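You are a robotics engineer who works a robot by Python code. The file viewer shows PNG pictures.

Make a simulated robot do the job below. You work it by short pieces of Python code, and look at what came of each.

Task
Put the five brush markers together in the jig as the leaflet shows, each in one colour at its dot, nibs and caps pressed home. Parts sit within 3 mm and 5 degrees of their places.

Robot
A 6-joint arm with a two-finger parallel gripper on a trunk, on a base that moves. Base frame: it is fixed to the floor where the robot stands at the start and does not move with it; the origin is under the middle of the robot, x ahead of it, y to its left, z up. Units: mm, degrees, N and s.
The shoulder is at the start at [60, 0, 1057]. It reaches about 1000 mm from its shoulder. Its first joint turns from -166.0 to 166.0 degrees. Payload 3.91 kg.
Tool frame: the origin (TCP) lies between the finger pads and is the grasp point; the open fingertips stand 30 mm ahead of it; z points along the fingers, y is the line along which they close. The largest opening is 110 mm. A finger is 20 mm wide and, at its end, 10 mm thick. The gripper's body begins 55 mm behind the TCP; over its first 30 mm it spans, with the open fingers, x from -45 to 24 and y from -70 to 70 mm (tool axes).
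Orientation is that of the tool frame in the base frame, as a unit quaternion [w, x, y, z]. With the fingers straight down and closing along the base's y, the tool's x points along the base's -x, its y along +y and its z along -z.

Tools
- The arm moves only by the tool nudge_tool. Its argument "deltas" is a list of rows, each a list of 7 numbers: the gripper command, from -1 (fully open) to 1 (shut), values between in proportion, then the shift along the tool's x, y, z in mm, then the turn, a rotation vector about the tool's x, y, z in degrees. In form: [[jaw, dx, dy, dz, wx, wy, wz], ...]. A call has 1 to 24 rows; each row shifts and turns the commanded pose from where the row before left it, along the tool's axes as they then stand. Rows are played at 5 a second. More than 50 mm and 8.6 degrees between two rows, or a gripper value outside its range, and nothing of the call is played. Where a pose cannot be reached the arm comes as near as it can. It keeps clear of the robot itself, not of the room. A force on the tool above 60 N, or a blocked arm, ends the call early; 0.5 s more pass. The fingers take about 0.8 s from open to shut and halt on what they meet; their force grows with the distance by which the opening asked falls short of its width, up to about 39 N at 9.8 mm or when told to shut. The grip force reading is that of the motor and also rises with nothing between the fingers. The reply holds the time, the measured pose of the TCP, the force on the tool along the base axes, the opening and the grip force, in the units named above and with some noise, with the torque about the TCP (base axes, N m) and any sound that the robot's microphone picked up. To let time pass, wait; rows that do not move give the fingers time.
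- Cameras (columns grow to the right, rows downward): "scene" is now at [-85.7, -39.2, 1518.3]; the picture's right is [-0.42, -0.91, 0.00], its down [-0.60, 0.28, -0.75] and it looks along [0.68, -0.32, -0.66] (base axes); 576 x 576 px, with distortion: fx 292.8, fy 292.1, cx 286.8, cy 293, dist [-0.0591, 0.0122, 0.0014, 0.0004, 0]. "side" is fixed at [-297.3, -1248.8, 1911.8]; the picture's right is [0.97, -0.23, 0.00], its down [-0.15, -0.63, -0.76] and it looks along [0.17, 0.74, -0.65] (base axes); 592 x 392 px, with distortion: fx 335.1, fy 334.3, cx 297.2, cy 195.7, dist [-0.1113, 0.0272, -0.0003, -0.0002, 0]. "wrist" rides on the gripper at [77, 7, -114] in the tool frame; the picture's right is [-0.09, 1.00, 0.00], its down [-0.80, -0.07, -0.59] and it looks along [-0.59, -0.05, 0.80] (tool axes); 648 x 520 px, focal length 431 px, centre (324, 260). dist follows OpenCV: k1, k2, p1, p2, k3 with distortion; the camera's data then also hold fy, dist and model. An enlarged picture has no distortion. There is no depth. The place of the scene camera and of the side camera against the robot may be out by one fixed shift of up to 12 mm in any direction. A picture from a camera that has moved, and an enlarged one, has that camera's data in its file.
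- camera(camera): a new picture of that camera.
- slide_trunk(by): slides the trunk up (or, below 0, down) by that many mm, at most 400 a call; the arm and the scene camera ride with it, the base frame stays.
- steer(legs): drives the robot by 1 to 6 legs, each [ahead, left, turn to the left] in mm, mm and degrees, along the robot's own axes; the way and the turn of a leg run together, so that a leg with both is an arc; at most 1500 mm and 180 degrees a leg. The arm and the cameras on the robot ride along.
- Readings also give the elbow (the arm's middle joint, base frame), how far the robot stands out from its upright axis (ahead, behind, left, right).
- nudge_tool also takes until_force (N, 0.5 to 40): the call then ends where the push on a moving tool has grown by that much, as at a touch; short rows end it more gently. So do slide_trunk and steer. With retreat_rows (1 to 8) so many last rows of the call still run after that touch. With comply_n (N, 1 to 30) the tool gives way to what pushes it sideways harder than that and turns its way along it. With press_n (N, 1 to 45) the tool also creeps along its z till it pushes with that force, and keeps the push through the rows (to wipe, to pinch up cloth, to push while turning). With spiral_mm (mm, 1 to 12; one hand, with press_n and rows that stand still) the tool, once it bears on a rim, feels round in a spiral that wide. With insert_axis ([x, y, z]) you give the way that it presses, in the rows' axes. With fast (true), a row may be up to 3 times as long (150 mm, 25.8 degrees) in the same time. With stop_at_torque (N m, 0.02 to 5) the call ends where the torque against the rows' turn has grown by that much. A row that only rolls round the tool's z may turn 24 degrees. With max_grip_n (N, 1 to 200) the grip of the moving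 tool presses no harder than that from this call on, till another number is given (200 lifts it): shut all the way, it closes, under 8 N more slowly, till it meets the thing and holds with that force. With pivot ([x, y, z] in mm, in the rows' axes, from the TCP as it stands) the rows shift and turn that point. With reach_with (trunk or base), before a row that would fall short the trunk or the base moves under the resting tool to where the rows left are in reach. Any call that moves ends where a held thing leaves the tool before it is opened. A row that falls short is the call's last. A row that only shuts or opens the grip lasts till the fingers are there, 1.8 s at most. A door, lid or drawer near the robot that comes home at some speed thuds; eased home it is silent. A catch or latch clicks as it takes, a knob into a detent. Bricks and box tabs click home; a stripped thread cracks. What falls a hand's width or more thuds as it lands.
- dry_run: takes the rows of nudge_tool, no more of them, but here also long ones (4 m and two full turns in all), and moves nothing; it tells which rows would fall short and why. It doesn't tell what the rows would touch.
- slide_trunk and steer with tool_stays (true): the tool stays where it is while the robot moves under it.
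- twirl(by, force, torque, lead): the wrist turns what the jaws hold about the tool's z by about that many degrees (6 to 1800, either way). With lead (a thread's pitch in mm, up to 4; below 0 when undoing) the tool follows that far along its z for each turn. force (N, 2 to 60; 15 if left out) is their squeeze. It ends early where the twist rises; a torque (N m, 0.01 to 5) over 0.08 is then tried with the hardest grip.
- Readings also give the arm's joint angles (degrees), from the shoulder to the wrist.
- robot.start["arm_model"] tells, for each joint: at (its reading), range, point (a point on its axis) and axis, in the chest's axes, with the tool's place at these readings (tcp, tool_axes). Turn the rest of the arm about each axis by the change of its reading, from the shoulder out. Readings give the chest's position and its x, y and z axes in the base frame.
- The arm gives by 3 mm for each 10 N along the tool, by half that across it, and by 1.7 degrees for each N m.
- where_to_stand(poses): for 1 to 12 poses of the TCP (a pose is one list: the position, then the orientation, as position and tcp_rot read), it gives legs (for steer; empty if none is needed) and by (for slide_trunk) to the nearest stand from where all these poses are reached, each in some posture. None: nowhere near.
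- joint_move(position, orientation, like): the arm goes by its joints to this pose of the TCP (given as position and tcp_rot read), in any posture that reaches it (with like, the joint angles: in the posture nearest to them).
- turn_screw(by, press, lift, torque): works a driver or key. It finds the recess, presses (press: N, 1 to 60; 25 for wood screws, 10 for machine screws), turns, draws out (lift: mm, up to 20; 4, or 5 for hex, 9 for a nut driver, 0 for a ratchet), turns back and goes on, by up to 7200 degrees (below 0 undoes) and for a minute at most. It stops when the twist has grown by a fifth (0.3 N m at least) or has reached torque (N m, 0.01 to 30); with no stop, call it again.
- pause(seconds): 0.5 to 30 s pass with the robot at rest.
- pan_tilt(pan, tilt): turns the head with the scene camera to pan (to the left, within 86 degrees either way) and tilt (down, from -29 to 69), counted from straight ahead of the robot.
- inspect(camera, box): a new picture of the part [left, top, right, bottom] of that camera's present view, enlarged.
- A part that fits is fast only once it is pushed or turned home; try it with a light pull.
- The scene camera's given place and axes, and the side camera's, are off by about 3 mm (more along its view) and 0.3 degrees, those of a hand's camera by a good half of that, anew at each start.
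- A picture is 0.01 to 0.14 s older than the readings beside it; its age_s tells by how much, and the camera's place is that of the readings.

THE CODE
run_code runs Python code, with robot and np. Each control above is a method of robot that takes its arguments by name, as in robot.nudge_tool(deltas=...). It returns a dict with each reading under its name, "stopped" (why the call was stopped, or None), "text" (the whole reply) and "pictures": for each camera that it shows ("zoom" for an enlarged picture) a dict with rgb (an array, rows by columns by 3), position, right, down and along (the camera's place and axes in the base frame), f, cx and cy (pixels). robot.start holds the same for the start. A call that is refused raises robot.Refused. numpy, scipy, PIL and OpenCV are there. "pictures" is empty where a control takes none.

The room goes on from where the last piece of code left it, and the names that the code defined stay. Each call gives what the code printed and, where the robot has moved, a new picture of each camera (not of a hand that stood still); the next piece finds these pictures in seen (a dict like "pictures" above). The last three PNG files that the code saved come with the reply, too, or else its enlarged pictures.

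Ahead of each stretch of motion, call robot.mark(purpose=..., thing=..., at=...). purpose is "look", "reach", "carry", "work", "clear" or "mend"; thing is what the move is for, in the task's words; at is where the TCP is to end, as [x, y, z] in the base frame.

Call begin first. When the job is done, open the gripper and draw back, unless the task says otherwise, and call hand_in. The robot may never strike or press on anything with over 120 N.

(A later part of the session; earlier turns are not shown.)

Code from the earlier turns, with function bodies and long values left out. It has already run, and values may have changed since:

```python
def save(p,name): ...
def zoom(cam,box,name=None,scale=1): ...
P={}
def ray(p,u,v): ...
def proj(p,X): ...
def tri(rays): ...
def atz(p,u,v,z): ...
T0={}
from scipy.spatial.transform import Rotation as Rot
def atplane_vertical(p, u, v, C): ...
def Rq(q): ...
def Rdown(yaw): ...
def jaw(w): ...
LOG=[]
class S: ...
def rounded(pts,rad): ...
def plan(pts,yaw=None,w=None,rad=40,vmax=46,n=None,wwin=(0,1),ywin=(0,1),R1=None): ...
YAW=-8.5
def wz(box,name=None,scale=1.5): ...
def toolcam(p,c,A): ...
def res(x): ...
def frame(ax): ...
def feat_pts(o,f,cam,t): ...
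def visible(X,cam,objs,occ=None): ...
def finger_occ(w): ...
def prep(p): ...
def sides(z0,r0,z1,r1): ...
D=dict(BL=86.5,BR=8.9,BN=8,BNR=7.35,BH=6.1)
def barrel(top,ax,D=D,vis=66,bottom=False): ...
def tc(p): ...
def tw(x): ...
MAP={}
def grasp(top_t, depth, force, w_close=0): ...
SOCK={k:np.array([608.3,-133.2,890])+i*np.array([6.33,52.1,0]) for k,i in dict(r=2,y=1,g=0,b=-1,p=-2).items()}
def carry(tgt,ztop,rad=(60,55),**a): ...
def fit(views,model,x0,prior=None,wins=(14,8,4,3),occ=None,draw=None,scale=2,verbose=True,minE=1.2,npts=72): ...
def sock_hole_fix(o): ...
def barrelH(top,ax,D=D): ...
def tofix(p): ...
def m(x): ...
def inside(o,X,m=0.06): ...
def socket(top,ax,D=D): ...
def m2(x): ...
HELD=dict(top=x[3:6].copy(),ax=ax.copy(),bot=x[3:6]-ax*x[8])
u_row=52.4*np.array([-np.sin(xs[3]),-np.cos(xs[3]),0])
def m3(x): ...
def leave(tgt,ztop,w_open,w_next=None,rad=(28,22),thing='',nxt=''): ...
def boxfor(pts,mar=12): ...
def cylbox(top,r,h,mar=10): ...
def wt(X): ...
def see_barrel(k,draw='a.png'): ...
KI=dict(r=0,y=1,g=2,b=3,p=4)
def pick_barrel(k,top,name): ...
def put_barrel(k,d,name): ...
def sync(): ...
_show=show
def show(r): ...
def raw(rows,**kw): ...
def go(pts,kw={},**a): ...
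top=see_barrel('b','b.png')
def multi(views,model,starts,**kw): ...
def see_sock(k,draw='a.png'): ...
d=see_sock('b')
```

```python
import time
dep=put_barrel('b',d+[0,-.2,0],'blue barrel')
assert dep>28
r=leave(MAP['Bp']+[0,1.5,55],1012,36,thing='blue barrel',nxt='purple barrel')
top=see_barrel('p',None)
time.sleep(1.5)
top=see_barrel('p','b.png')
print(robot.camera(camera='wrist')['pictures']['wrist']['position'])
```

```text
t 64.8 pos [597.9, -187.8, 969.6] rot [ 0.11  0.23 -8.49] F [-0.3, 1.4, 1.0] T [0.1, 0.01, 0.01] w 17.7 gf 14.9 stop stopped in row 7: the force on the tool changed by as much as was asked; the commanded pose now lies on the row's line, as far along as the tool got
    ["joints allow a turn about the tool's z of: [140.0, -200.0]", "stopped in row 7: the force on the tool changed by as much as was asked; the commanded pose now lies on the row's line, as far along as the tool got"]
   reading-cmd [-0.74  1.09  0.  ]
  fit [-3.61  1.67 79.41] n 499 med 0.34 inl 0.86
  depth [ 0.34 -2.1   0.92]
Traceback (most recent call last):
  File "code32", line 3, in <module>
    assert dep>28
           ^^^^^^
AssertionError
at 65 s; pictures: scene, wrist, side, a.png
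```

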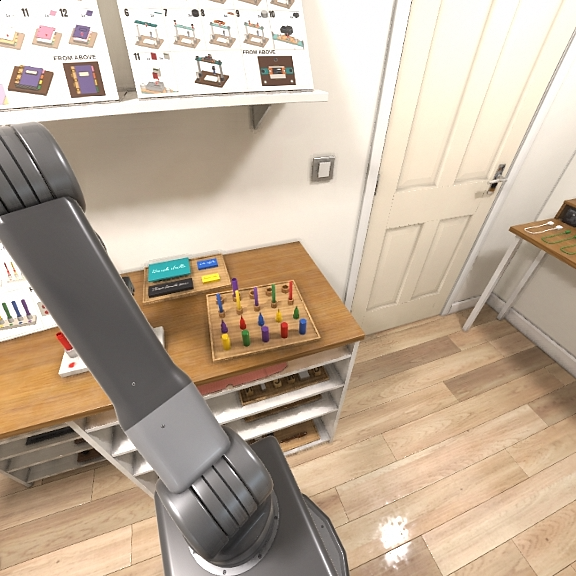

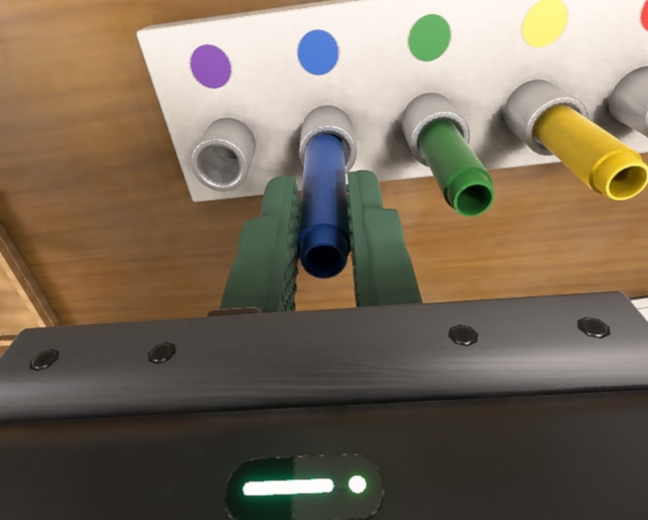

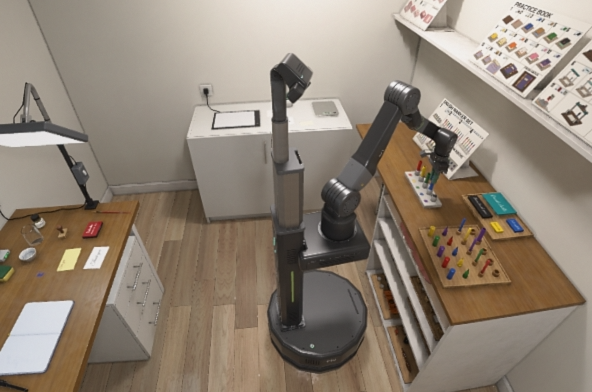

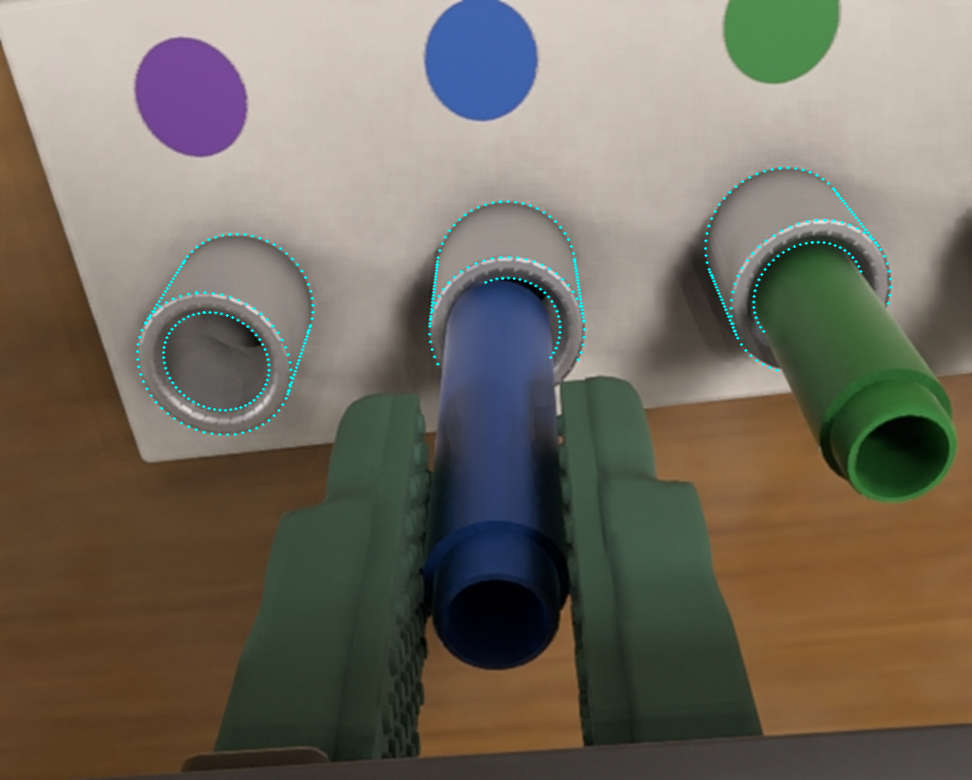

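```python
def depth_barrel(k,guess,draw='a.png'):
    i=KI[k]; js=[j for j in (i-1,i,i+1) if 0<=j<5]; pw=tc(wz([140,90,500,260]))
    def oth(x): return [socket(x[:3]+(j-i)*u_row,[0,0,-1]) for j in js]+[dict(barrel(x[:3]+(j-i)*u_row-[0,0,56.5],[0,0,-1]),feats=[]) for j in js if j<i]
    x=fit([pw],lambda x:oth(x)+[dict(barrelH(HELD['top'],HELD['ax']),feats=[])],HELD['bot']-[0,0,guess],prior=[3,3,3],wins=(10,6,4,3),occ=finger_occ(17.7),draw=draw,scale=1.5)
    print('  depth',HELD['bot']-x); return x
robot.mark(purpose='mend',thing='blue barrel',at=tw([-.3,1.6,28.5]).round(1).tolist())
z0=S.pos[2]
r=raw([[1,-.2,1.0,0,0,0,0],[1,0,.5,.5,0,0,0]]+[[1,0,0,dz,0,0,0] for dz in [1.5,2.5,4,5,5,4,3,2,1.2,1.2,1.2,1.2,1.2,1.2]],until_force=8)
x=depth_barrel('b',.9+z0-r['position'][2])
```

```text
t 68.1 pos [599.5, -186.9, 941.5] rot [ 0.34  0.46 -8.49] F [-0.7, 1.6, 0.6] T [0.11, 0.05, -0.02] w 17.7 gf 14.8 stop stopped in row 14: the force on the tool changed by as much as was asked; the commanded pose now lies on the row's line, as far along as the tool got
    ["joints allow a turn about the tool's z of: [140.0, -200.0]", "stopped in row 14: the force on the tool changed by as much as was asked; the commanded pose now lies on the row's line, as far along as the tool got"]
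   reading-cmd [0.44 0.53 0.  ]
  fit [-2.93  0.41 50.59] n 481 med 0.48 inl 0.75
  depth [-0.33 -0.84 29.74]
at 68 s; pictures: scene, wrist, side, a.png
```

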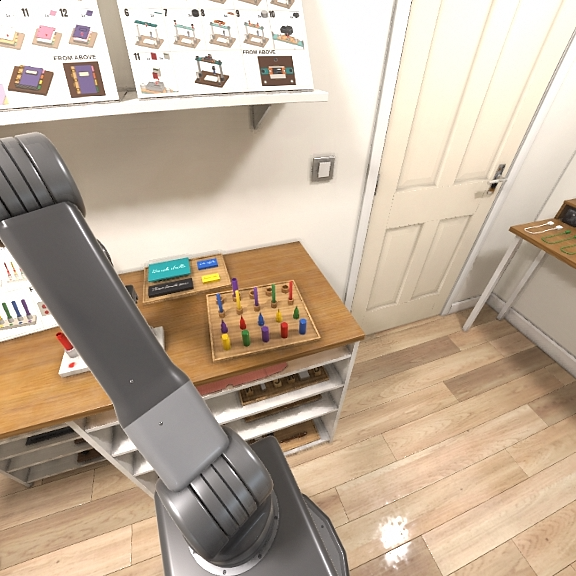

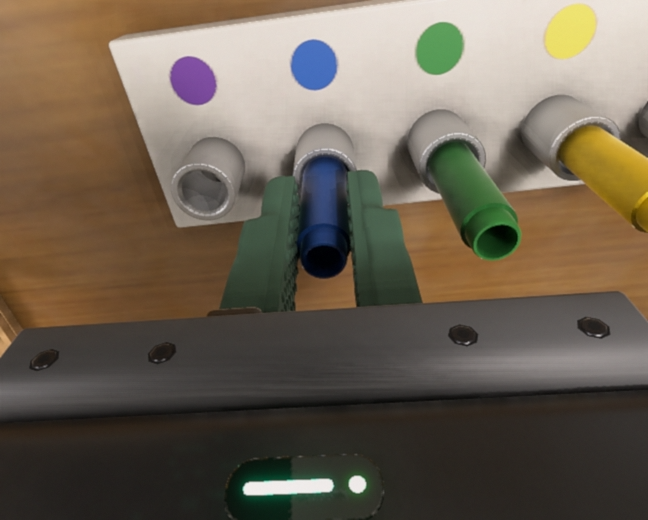

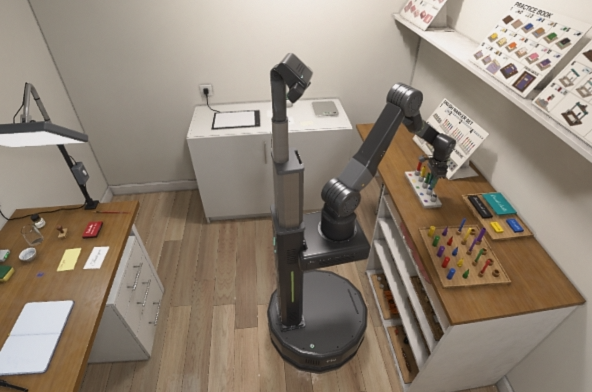

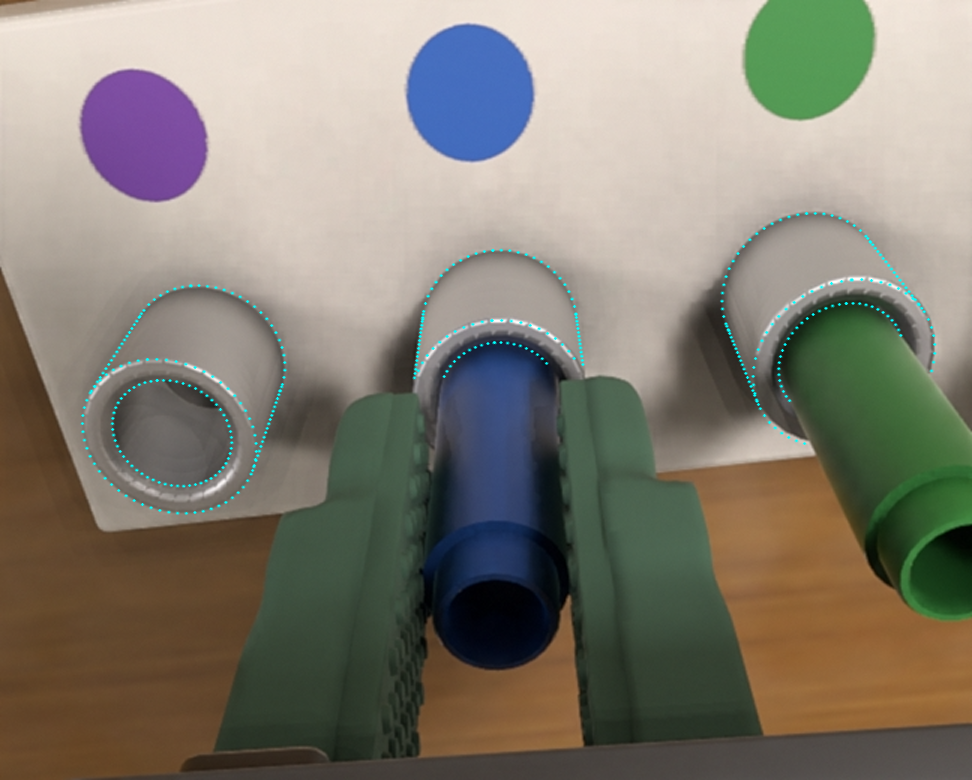

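```python
def Rread(n=3):
    return Rot.from_quat([Rq(l['tcp_rot']).as_quat() for l in LOG[-n:]]).mean()
def leave(tgt,ztop,w_open,w_next=None,rad=(28,22),thing='',nxt=''):
    p=S.pos.copy()
    robot.mark(purpose='clear',thing=thing,at=[float(p[0]),float(p[1]),ztop])
    r=robot.nudge_tool(deltas=[[jaw(w_open),0,0,0,0,0,0]]); S.jaw=jaw(w_open); show(r)
    robot.mark(purpose='reach',thing=nxt,at=np.round(tgt,1).tolist())
    return go([[p[0],p[1],ztop],[tgt[0],tgt[1],ztop],tgt],rad=list(rad),w=w_next,wwin=(.3,.7),yaw=YAW,ywin=(.2,.8))
S.R=Rot.from_rotvec([0,.33,0],degrees=True)*Rdown(-8.42)
r=leave(MAP['Bp']+[0,1.5,55],1012,36,thing='blue barrel',nxt='purple barrel')
top=see_barrel('p',None)
time.sleep(1.5)
top=see_barrel('p',None)
r=show(robot.pause(seconds=0.5))
top=see_barrel('p','b.png')
```

```text
t 68.6 pos [599.6, -187.6, 941.4] rot [ 0.23  0.   -8.6 ] F [0.2, 0.2, -0.4] T [0.0, -0.02, -0.03] w 36.4 gf 0.1 stop None
    ['mean force: [-0.9, 0.76, -0.08]', "joints allow a turn about the tool's z of: [140.0, -200.0]"]
t 72.2 pos [653.7, -517.8, 990.1] rot [ 0.23 -0.23 -8.49] F [-0.3, 0.1, 0.6] T [-0.01, -0.02, -0.03] w 36.4 gf 0.0 stop None
    ["joints allow a turn about the tool's z of: [170.0, -160.0]"]
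   reading-cmd [-1.13 -0.8   1.7 ]
  fit [-1.78 -0.63 55.95 -0.02  0.  ] n 253 med 0.16 inl 0.96
  expected [-1.22 -0.53 56.7 ] found [-1.78 -0.63 55.95]
  fit [-1.77 -0.63 55.93 -0.02  0.  ] n 254 med 0.17 inl 0.96
  expected [-1.22 -0.53 56.7 ] found [-1.77 -0.63 55.93]
t 72.7 pos [653.7, -517.8, 990.1] rot [ 0.23 -0.23 -8.49] F [0.0, -0.6, -0.8] T [0.01, 0.01, 0.02] w 36.4 gf 0.1 stop None
    ['mean force: [-0.31, 0.17, 0.45]']
  fit [-1.75 -0.68 55.82 -0.02  0.  ] n 253 med 0.16 inl 0.96
  expected [-1.22 -0.53 56.7 ] found [-1.75 -0.68 55.82]
at 73 s; pictures: scene, wrist, side, b.png
```

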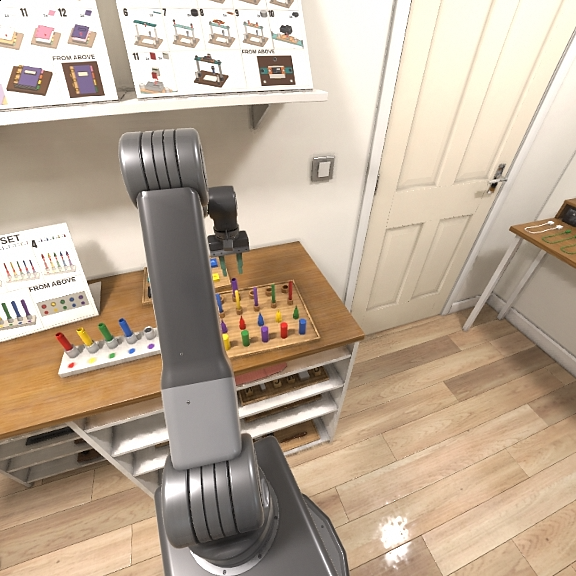

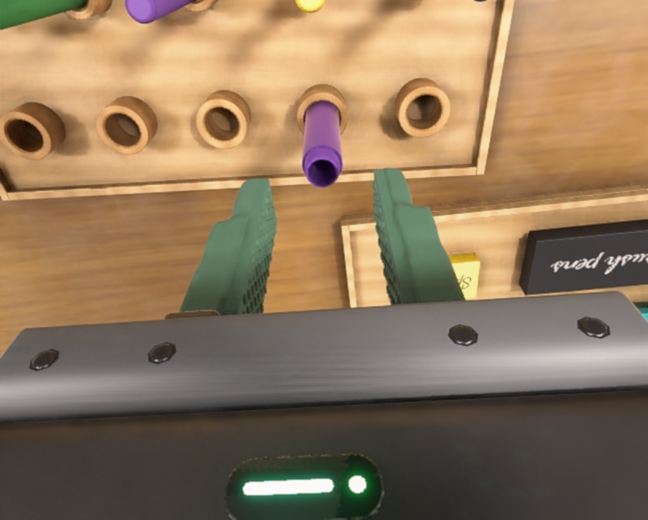

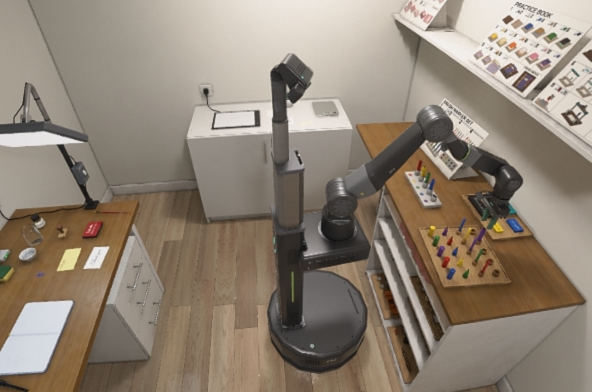

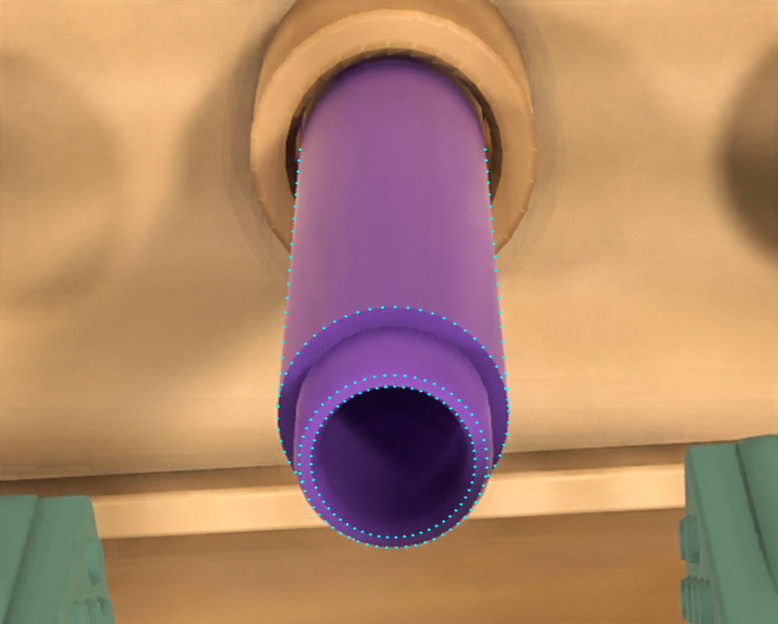

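```python
def ring(top,ax,R,r,H):
    ax=np.array(ax,float);ax/=np.linalg.norm(ax)
    return dict(c=np.array(top)-ax*H,ax=ax,prof=[(0,R),(H,R)],hole=r,feats=[('c',0,R),('c',H,R),('c',H,r)]+sides(0,R,H,R))
ut=np.array([-1.5,56.03,0])
pw=tc(wz([170,60,480,170]))
h0=multi([pw],lambda x:[ring(x[:3]+j*ut,[0,0,-1],x[3],x[4],x[5]) for j in (-1,1)],[[top[0]+dx,top[1],top[2]+69.5,14,10.4,16] for dx in (0,1.5)],prior=[3,3,3,1,1,1],wins=(6,4,3),draw='c.png',scale=1.2); print(h0,fit.q)
c0=S.pos.copy()
robot.mark(purpose='reach',thing='purple barrel',at=tw([top[0],top[1],top[2]+6]).round(1).tolist())
r=grasp(top,36,15)
dc=S.R.inv().apply(S.pos-c0)
pw=tc(wz([130,80,520,220]))
h1=multi([pw],lambda x:[ring(x[:3]+j*ut,[0,0,-1],*h0[3:]) for j in (-1,1)],[h0[:3]-dc+[dx,0,0] for dx in (-2,0,2)],prior=[3,3,3],wins=(8,4,3),occ=finger_occ(17.7)); print(h1,fit.q)
print('cmd',dc,'actual',h0[:3]-h1, 'reading-cmd',np.array(r['position'])-S.pos)
assert 16.5<r['gripper_width']<19
tgt=SOCK['p']+[0,0,80+9]
robot.mark(purpose='carry',thing='purple barrel',at=tgt.round(1).tolist())
r=carry(tgt,1048)
d=see_sock('p')
```

```text
[ -1.16  -0.97 124.05  13.86   9.56  17.57] (410, np.float64(0.28974463982276466), np.float64(0.948780487804878))
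t 75.7 pos [655.4, -518.5, 927.8] rot [ 0.34 -0.23 -8.49] F [0.9, 0.5, -1.0] T [-0.01, 0.0, 0.03] w 17.6 gf 15.0 stop None
    ['mean force: [0.18, 0.03, 0.09]', "joints allow a turn about the tool's z of: [170.0, -160.0]"]
[ 0.22  0.89 62.25] (412, np.float64(0.36430726193076235), np.float64(0.941747572815534))
cmd [-1.75 -0.68 61.82] actual [-1.38 -1.86 61.8 ] reading-cmd [-1.05 -0.57  1.22]
t 79.4 pos [593.0, -239.6, 980.8] rot [ 0.23 -0.34 -8.49] F [0.7, 0.4, 0.2] T [0.0, 0.01, 0.02] w 17.6 gf 15.0 stop None
    ["joints allow a turn about the tool's z of: [140.0, -190.0]"]
   reading-cmd [-2.72 -0.2   1.76]
  fit [-2.15  1.58 90.   -0.71 -0.12 -6.08 -0.01 -0.  ] n 1166 med 0.38 inl 0.85
  expected [-2.66  0.6  90.76] socket [-2.15  1.58 90.  ] bottom [-0.19  0.2  79.72] tilt [-0.35 -0.21] delta [-1.97  1.38 10.28]
at 79 s; pictures: scene, wrist, side, c.png, a.png
```

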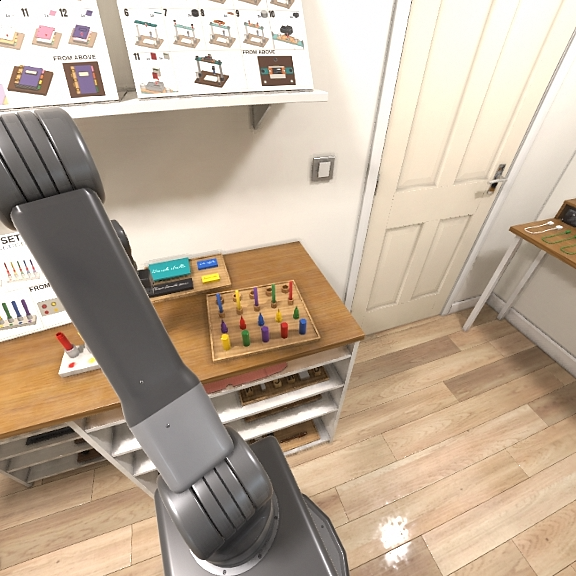

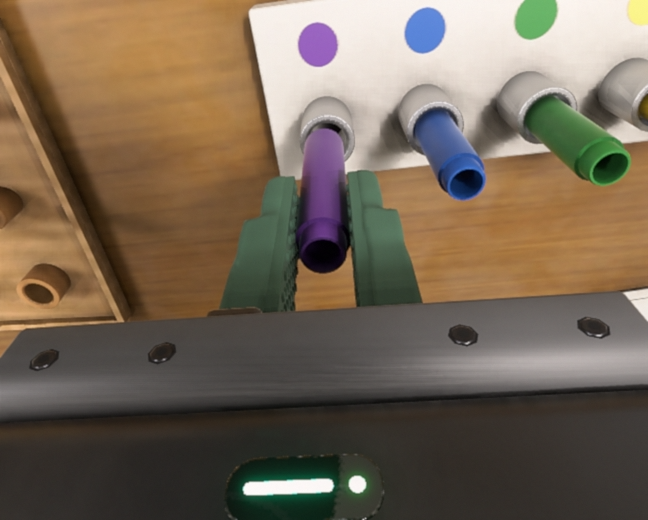

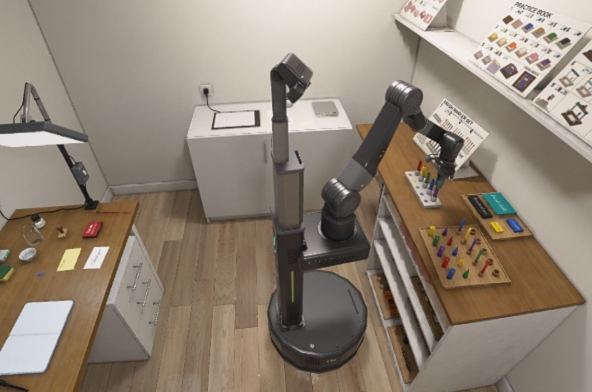

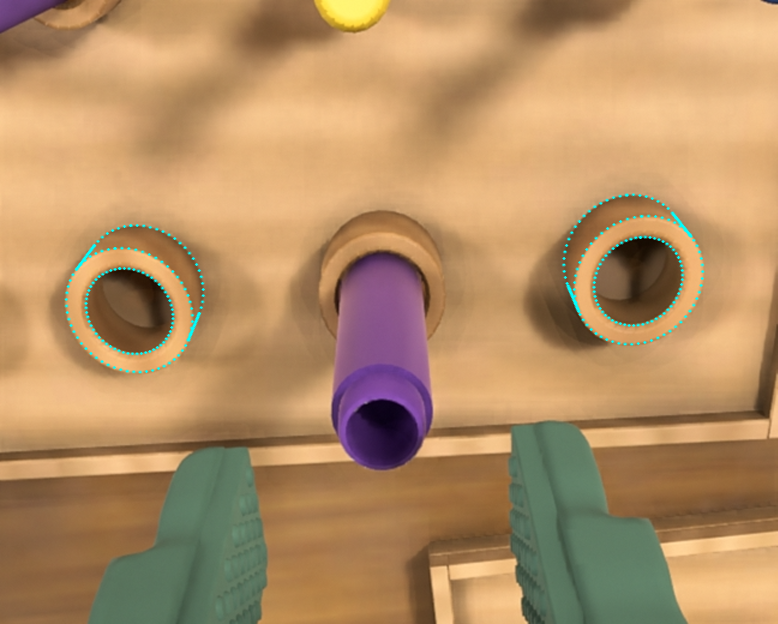

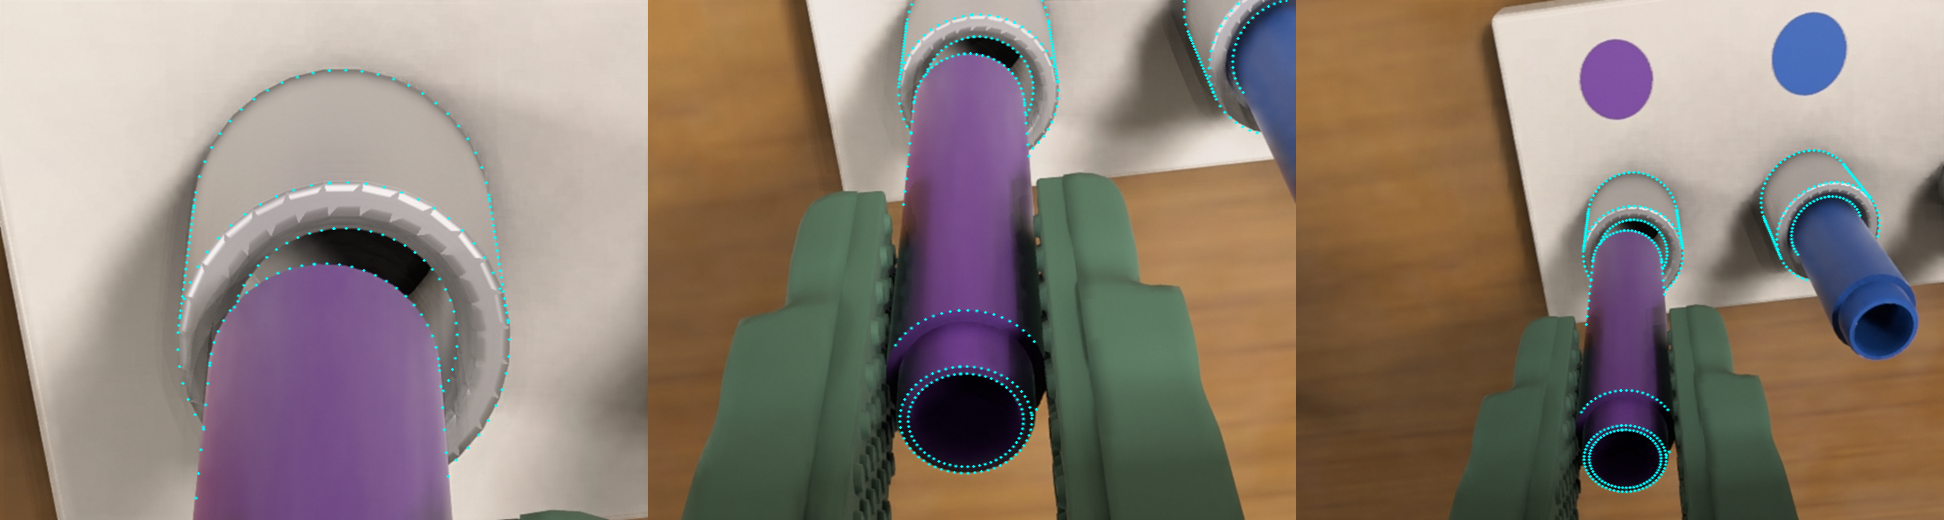

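```python
robot.mark(purpose='carry',thing='purple barrel',at=tw(d+[0,0,29.5]).round(1).tolist())
dd=np.array([d[0]*.9,d[1]*.7,d[2]-1.2])
r=raw([[1,dd[0]*.5,dd[1]*.5,dd[2]*.3,0,0,0],[1,dd[0]*.5,dd[1]*.5,dd[2]*.4,0,0,0],[1,0,0,dd[2]*.3,0,0,0]])
x=depth_barrel('p',-1.2,None); e=x-HELD['bot']; print('cmd',dd,'actual',d-e,'left',e)
assert np.hypot(e[0],e[1])<2 and e[2]>-1
z0=S.pos[2]
r=raw([[1,e[0]*.8,e[1]*.8,max(.3,e[2]*.6),0,0,0]]+[[1,0,0,dz,0,0,0] for dz in [1.5,2.5,4,5,5,5,4,2.5,1.5,1.2,1.2,1.2,1.2,1.2]],until_force=9)
x=depth_barrel('p',-e[2]+z0-r['position'][2])
```

```text
t 80.3 pos [596.4, -239.4, 971.2] rot [ 0.23 -0.23 -8.49] F [0.3, -0.2, 0.0] T [0.02, -0.06, 0.0] w 17.6 gf 14.7 stop None
    ["joints allow a turn about the tool's z of: [140.0, -190.0]"]
   reading-cmd [-1.21 -0.69  1.24]
  fit [-1.03  0.17 81.66] n 287 med 0.86 inl 0.57
  depth [ 0.85  0.03 -1.94]
cmd [-1.77  0.97  9.08] actual [-1.12  1.41  8.34] left [-0.85 -0.03  1.94]
t 81.7 pos [597.4, -239.5, 968.0] rot [ 0.34  0.11 -8.49] F [-1.7, 0.9, -0.5] T [0.12, 0.07, -0.01] w 17.6 gf 14.5 stop stopped in row 4: the force on the tool changed by as much as was asked; the commanded pose now lies on the row's line, as far along as the tool got
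    ["joints allow a turn about the tool's z of: [140.0, -190.0]", "stopped in row 4: the force on the tool changed by as much as was asked; the commanded pose now lies on the row's line, as far along as the tool got"]
   reading-cmd [-0.88 -0.67  0.  ]
  fit [ 1.12  0.17 78.61] n 327 med 0.33 inl 0.86
  depth [-1.3   0.04  1.11]
at 82 s; pictures: scene, wrist, side, a.png
```

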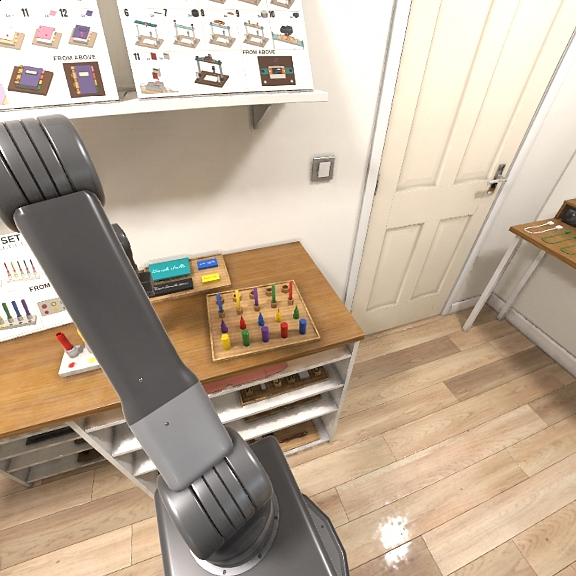

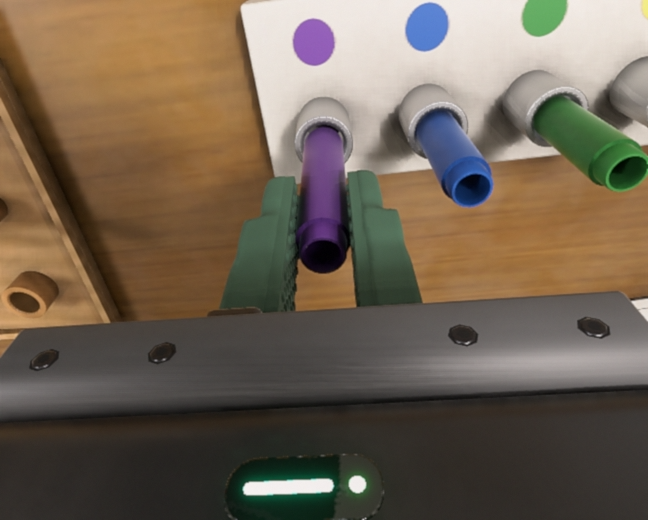

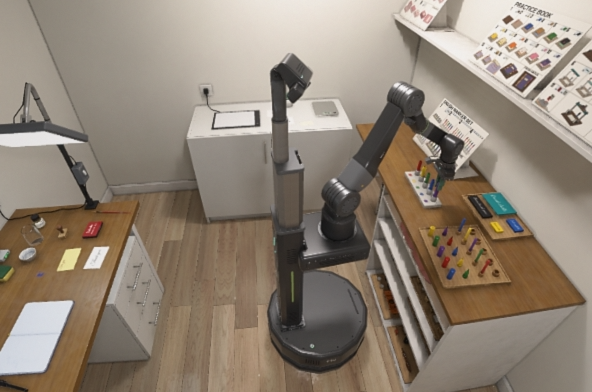

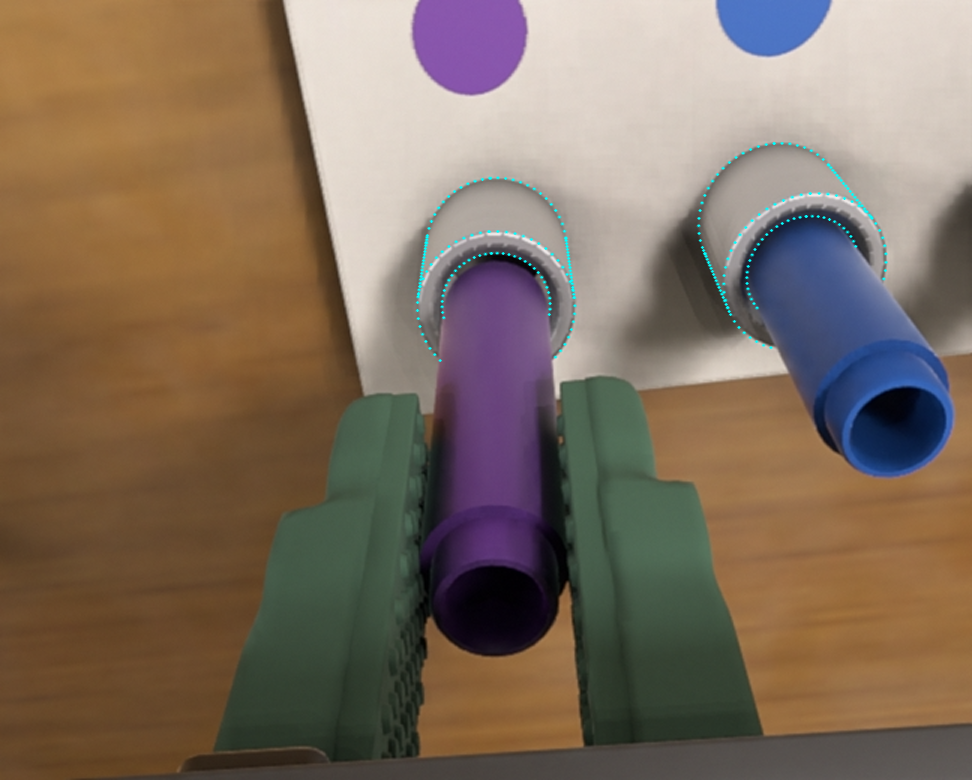

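```python
d=see_sock('p')
```

```text
fit [ 1.13  0.17 78.48 -0.85 -0.08 -6.07 -0.01 -0.  ] n 1191 med 0.37 inl 0.85
  expected [ 1.68 -0.15 77.96] socket [ 1.13  0.17 78.48] bottom [ 0.43  0.03 79.72] tilt [-0.86 -0.07] delta [ 0.69  0.14 -1.24]
at 82 s; pictures: a.png
```

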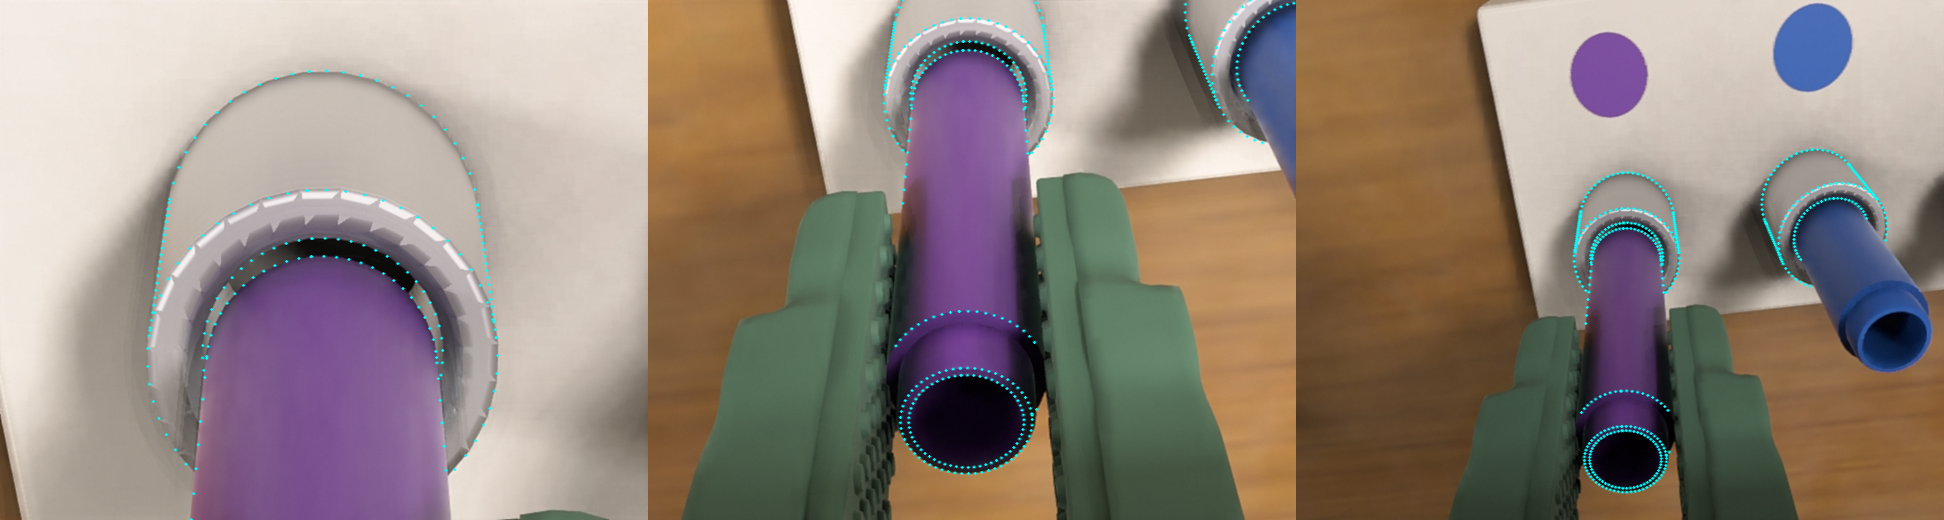

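```python
robot.mark(purpose='mend',thing='purple barrel',at=tw([1.4,.2,28.3]).round(1).tolist())
z0=S.pos[2]
r=raw([[1,1.1,.2,0.2,0,0,0]]+[[1,.04*(i<7),0,dz,0,0,0] for i,dz in enumerate([1.5,2.5,4,5,5,4,3,2,1.2,1.2,1.2,1.2,1.2,1.2])],until_force=9)
x=depth_barrel('p',1.2+z0-r['position'][2])
```

```text
t 85.0 pos [596.4, -237.7, 941.5] rot [ 0.34  0.   -8.49] F [-0.9, 0.9, -0.5] T [0.0, 0.04, 0.02] w 17.6 gf 15.2 stop stopped in row 14: the force on the tool changed by as much as was asked; the commanded pose now lies on the row's line, as far along as the tool got
    ["joints allow a turn about the tool's z of: [140.0, -190.0]", "stopped in row 14: the force on the tool changed by as much as was asked; the commanded pose now lies on the row's line, as far along as the tool got"]
   reading-cmd [-0.55  0.73  0.  ]
  fit [ 0.91 -0.33 50.34] n 300 med 0.31 inl 0.84
  depth [-0.48  0.37 29.38]
at 85 s; pictures: scene, wrist, side, a.png
```

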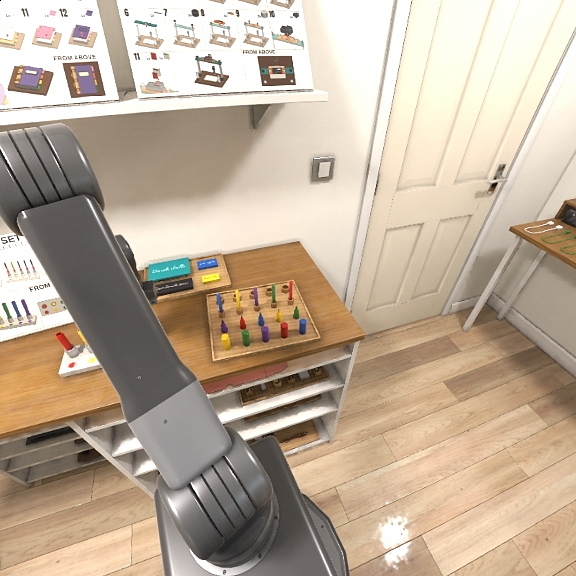

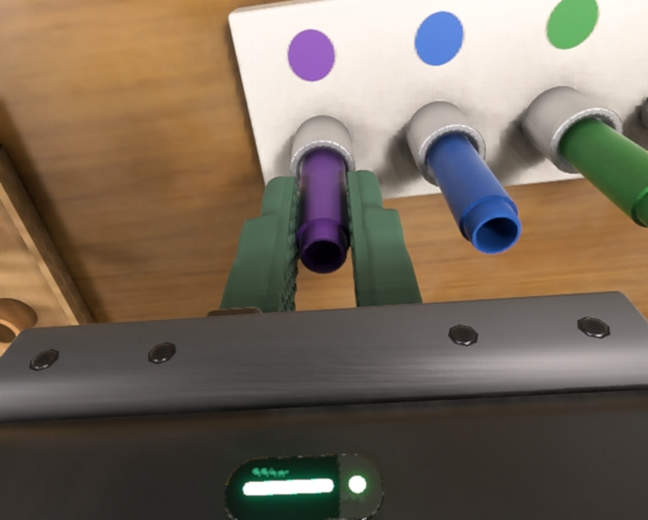

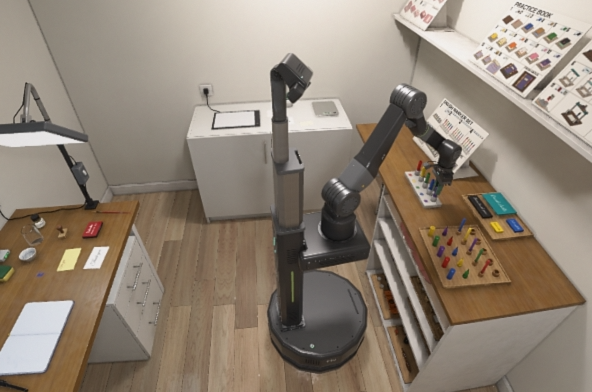

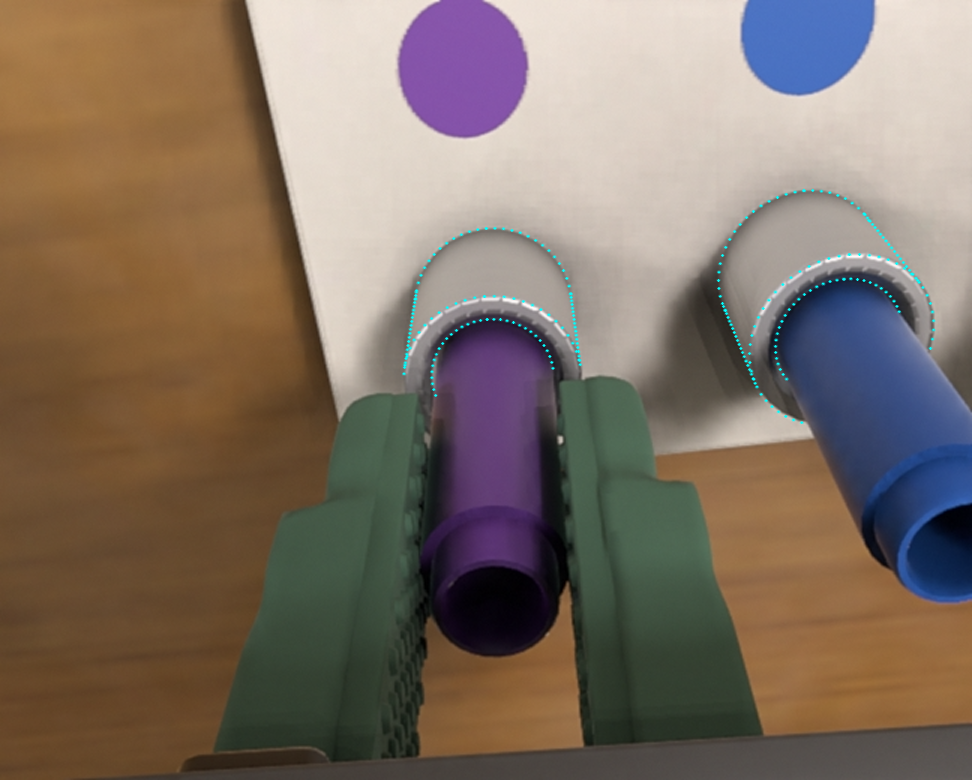

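```python
for k in T0:
    if k[0]!='B': MAP[k]=T0[k]+[-10.8,1.2,0]
S.R=Rot.from_rotvec([.28,0,0],degrees=True)*Rdown(-8.49)
r=leave(MAP['Rr']+[0,0,52],1012,32,w_next=28,thing='purple barrel',nxt='red reservoir')
g=wt(MAP['Rr']); print(g)
P['r1']=wz(cylbox(g,6,92),'a.png',1.5)
p=zoom('scene',[0,225,95,320],'b.png',2)
p=zoom('scene',[45,295,165,382],'c.png',2)
```

```text
t 85.8 pos [596.2, -238.2, 941.1] rot [ 0.   -0.46 -8.49] F [0.6, 0.0, 0.4] T [-0.04, 0.0, -0.01] w 32.4 gf 0.0 stop None
    ['mean force: [-0.24, -0.11, 1.11]', "joints allow a turn about the tool's z of: [140.0, -190.0]"]
t 89.6 pos [560.2, -672.0, 992.5] rot [-0.23 -0.57 -8.38] F [0.0, 0.3, -0.1] T [0.0, 0.0, 0.0] w 28.5 gf 0.0 stop None
    ["joints allow a turn about the tool's z of: [190.0, -150.0]"]
   reading-cmd [-0.44  0.63  0.78]
[-0.52 -0.56 52.78]
at 90 s; pictures: scene, wrist, side, a.png, b.png, c.png
```

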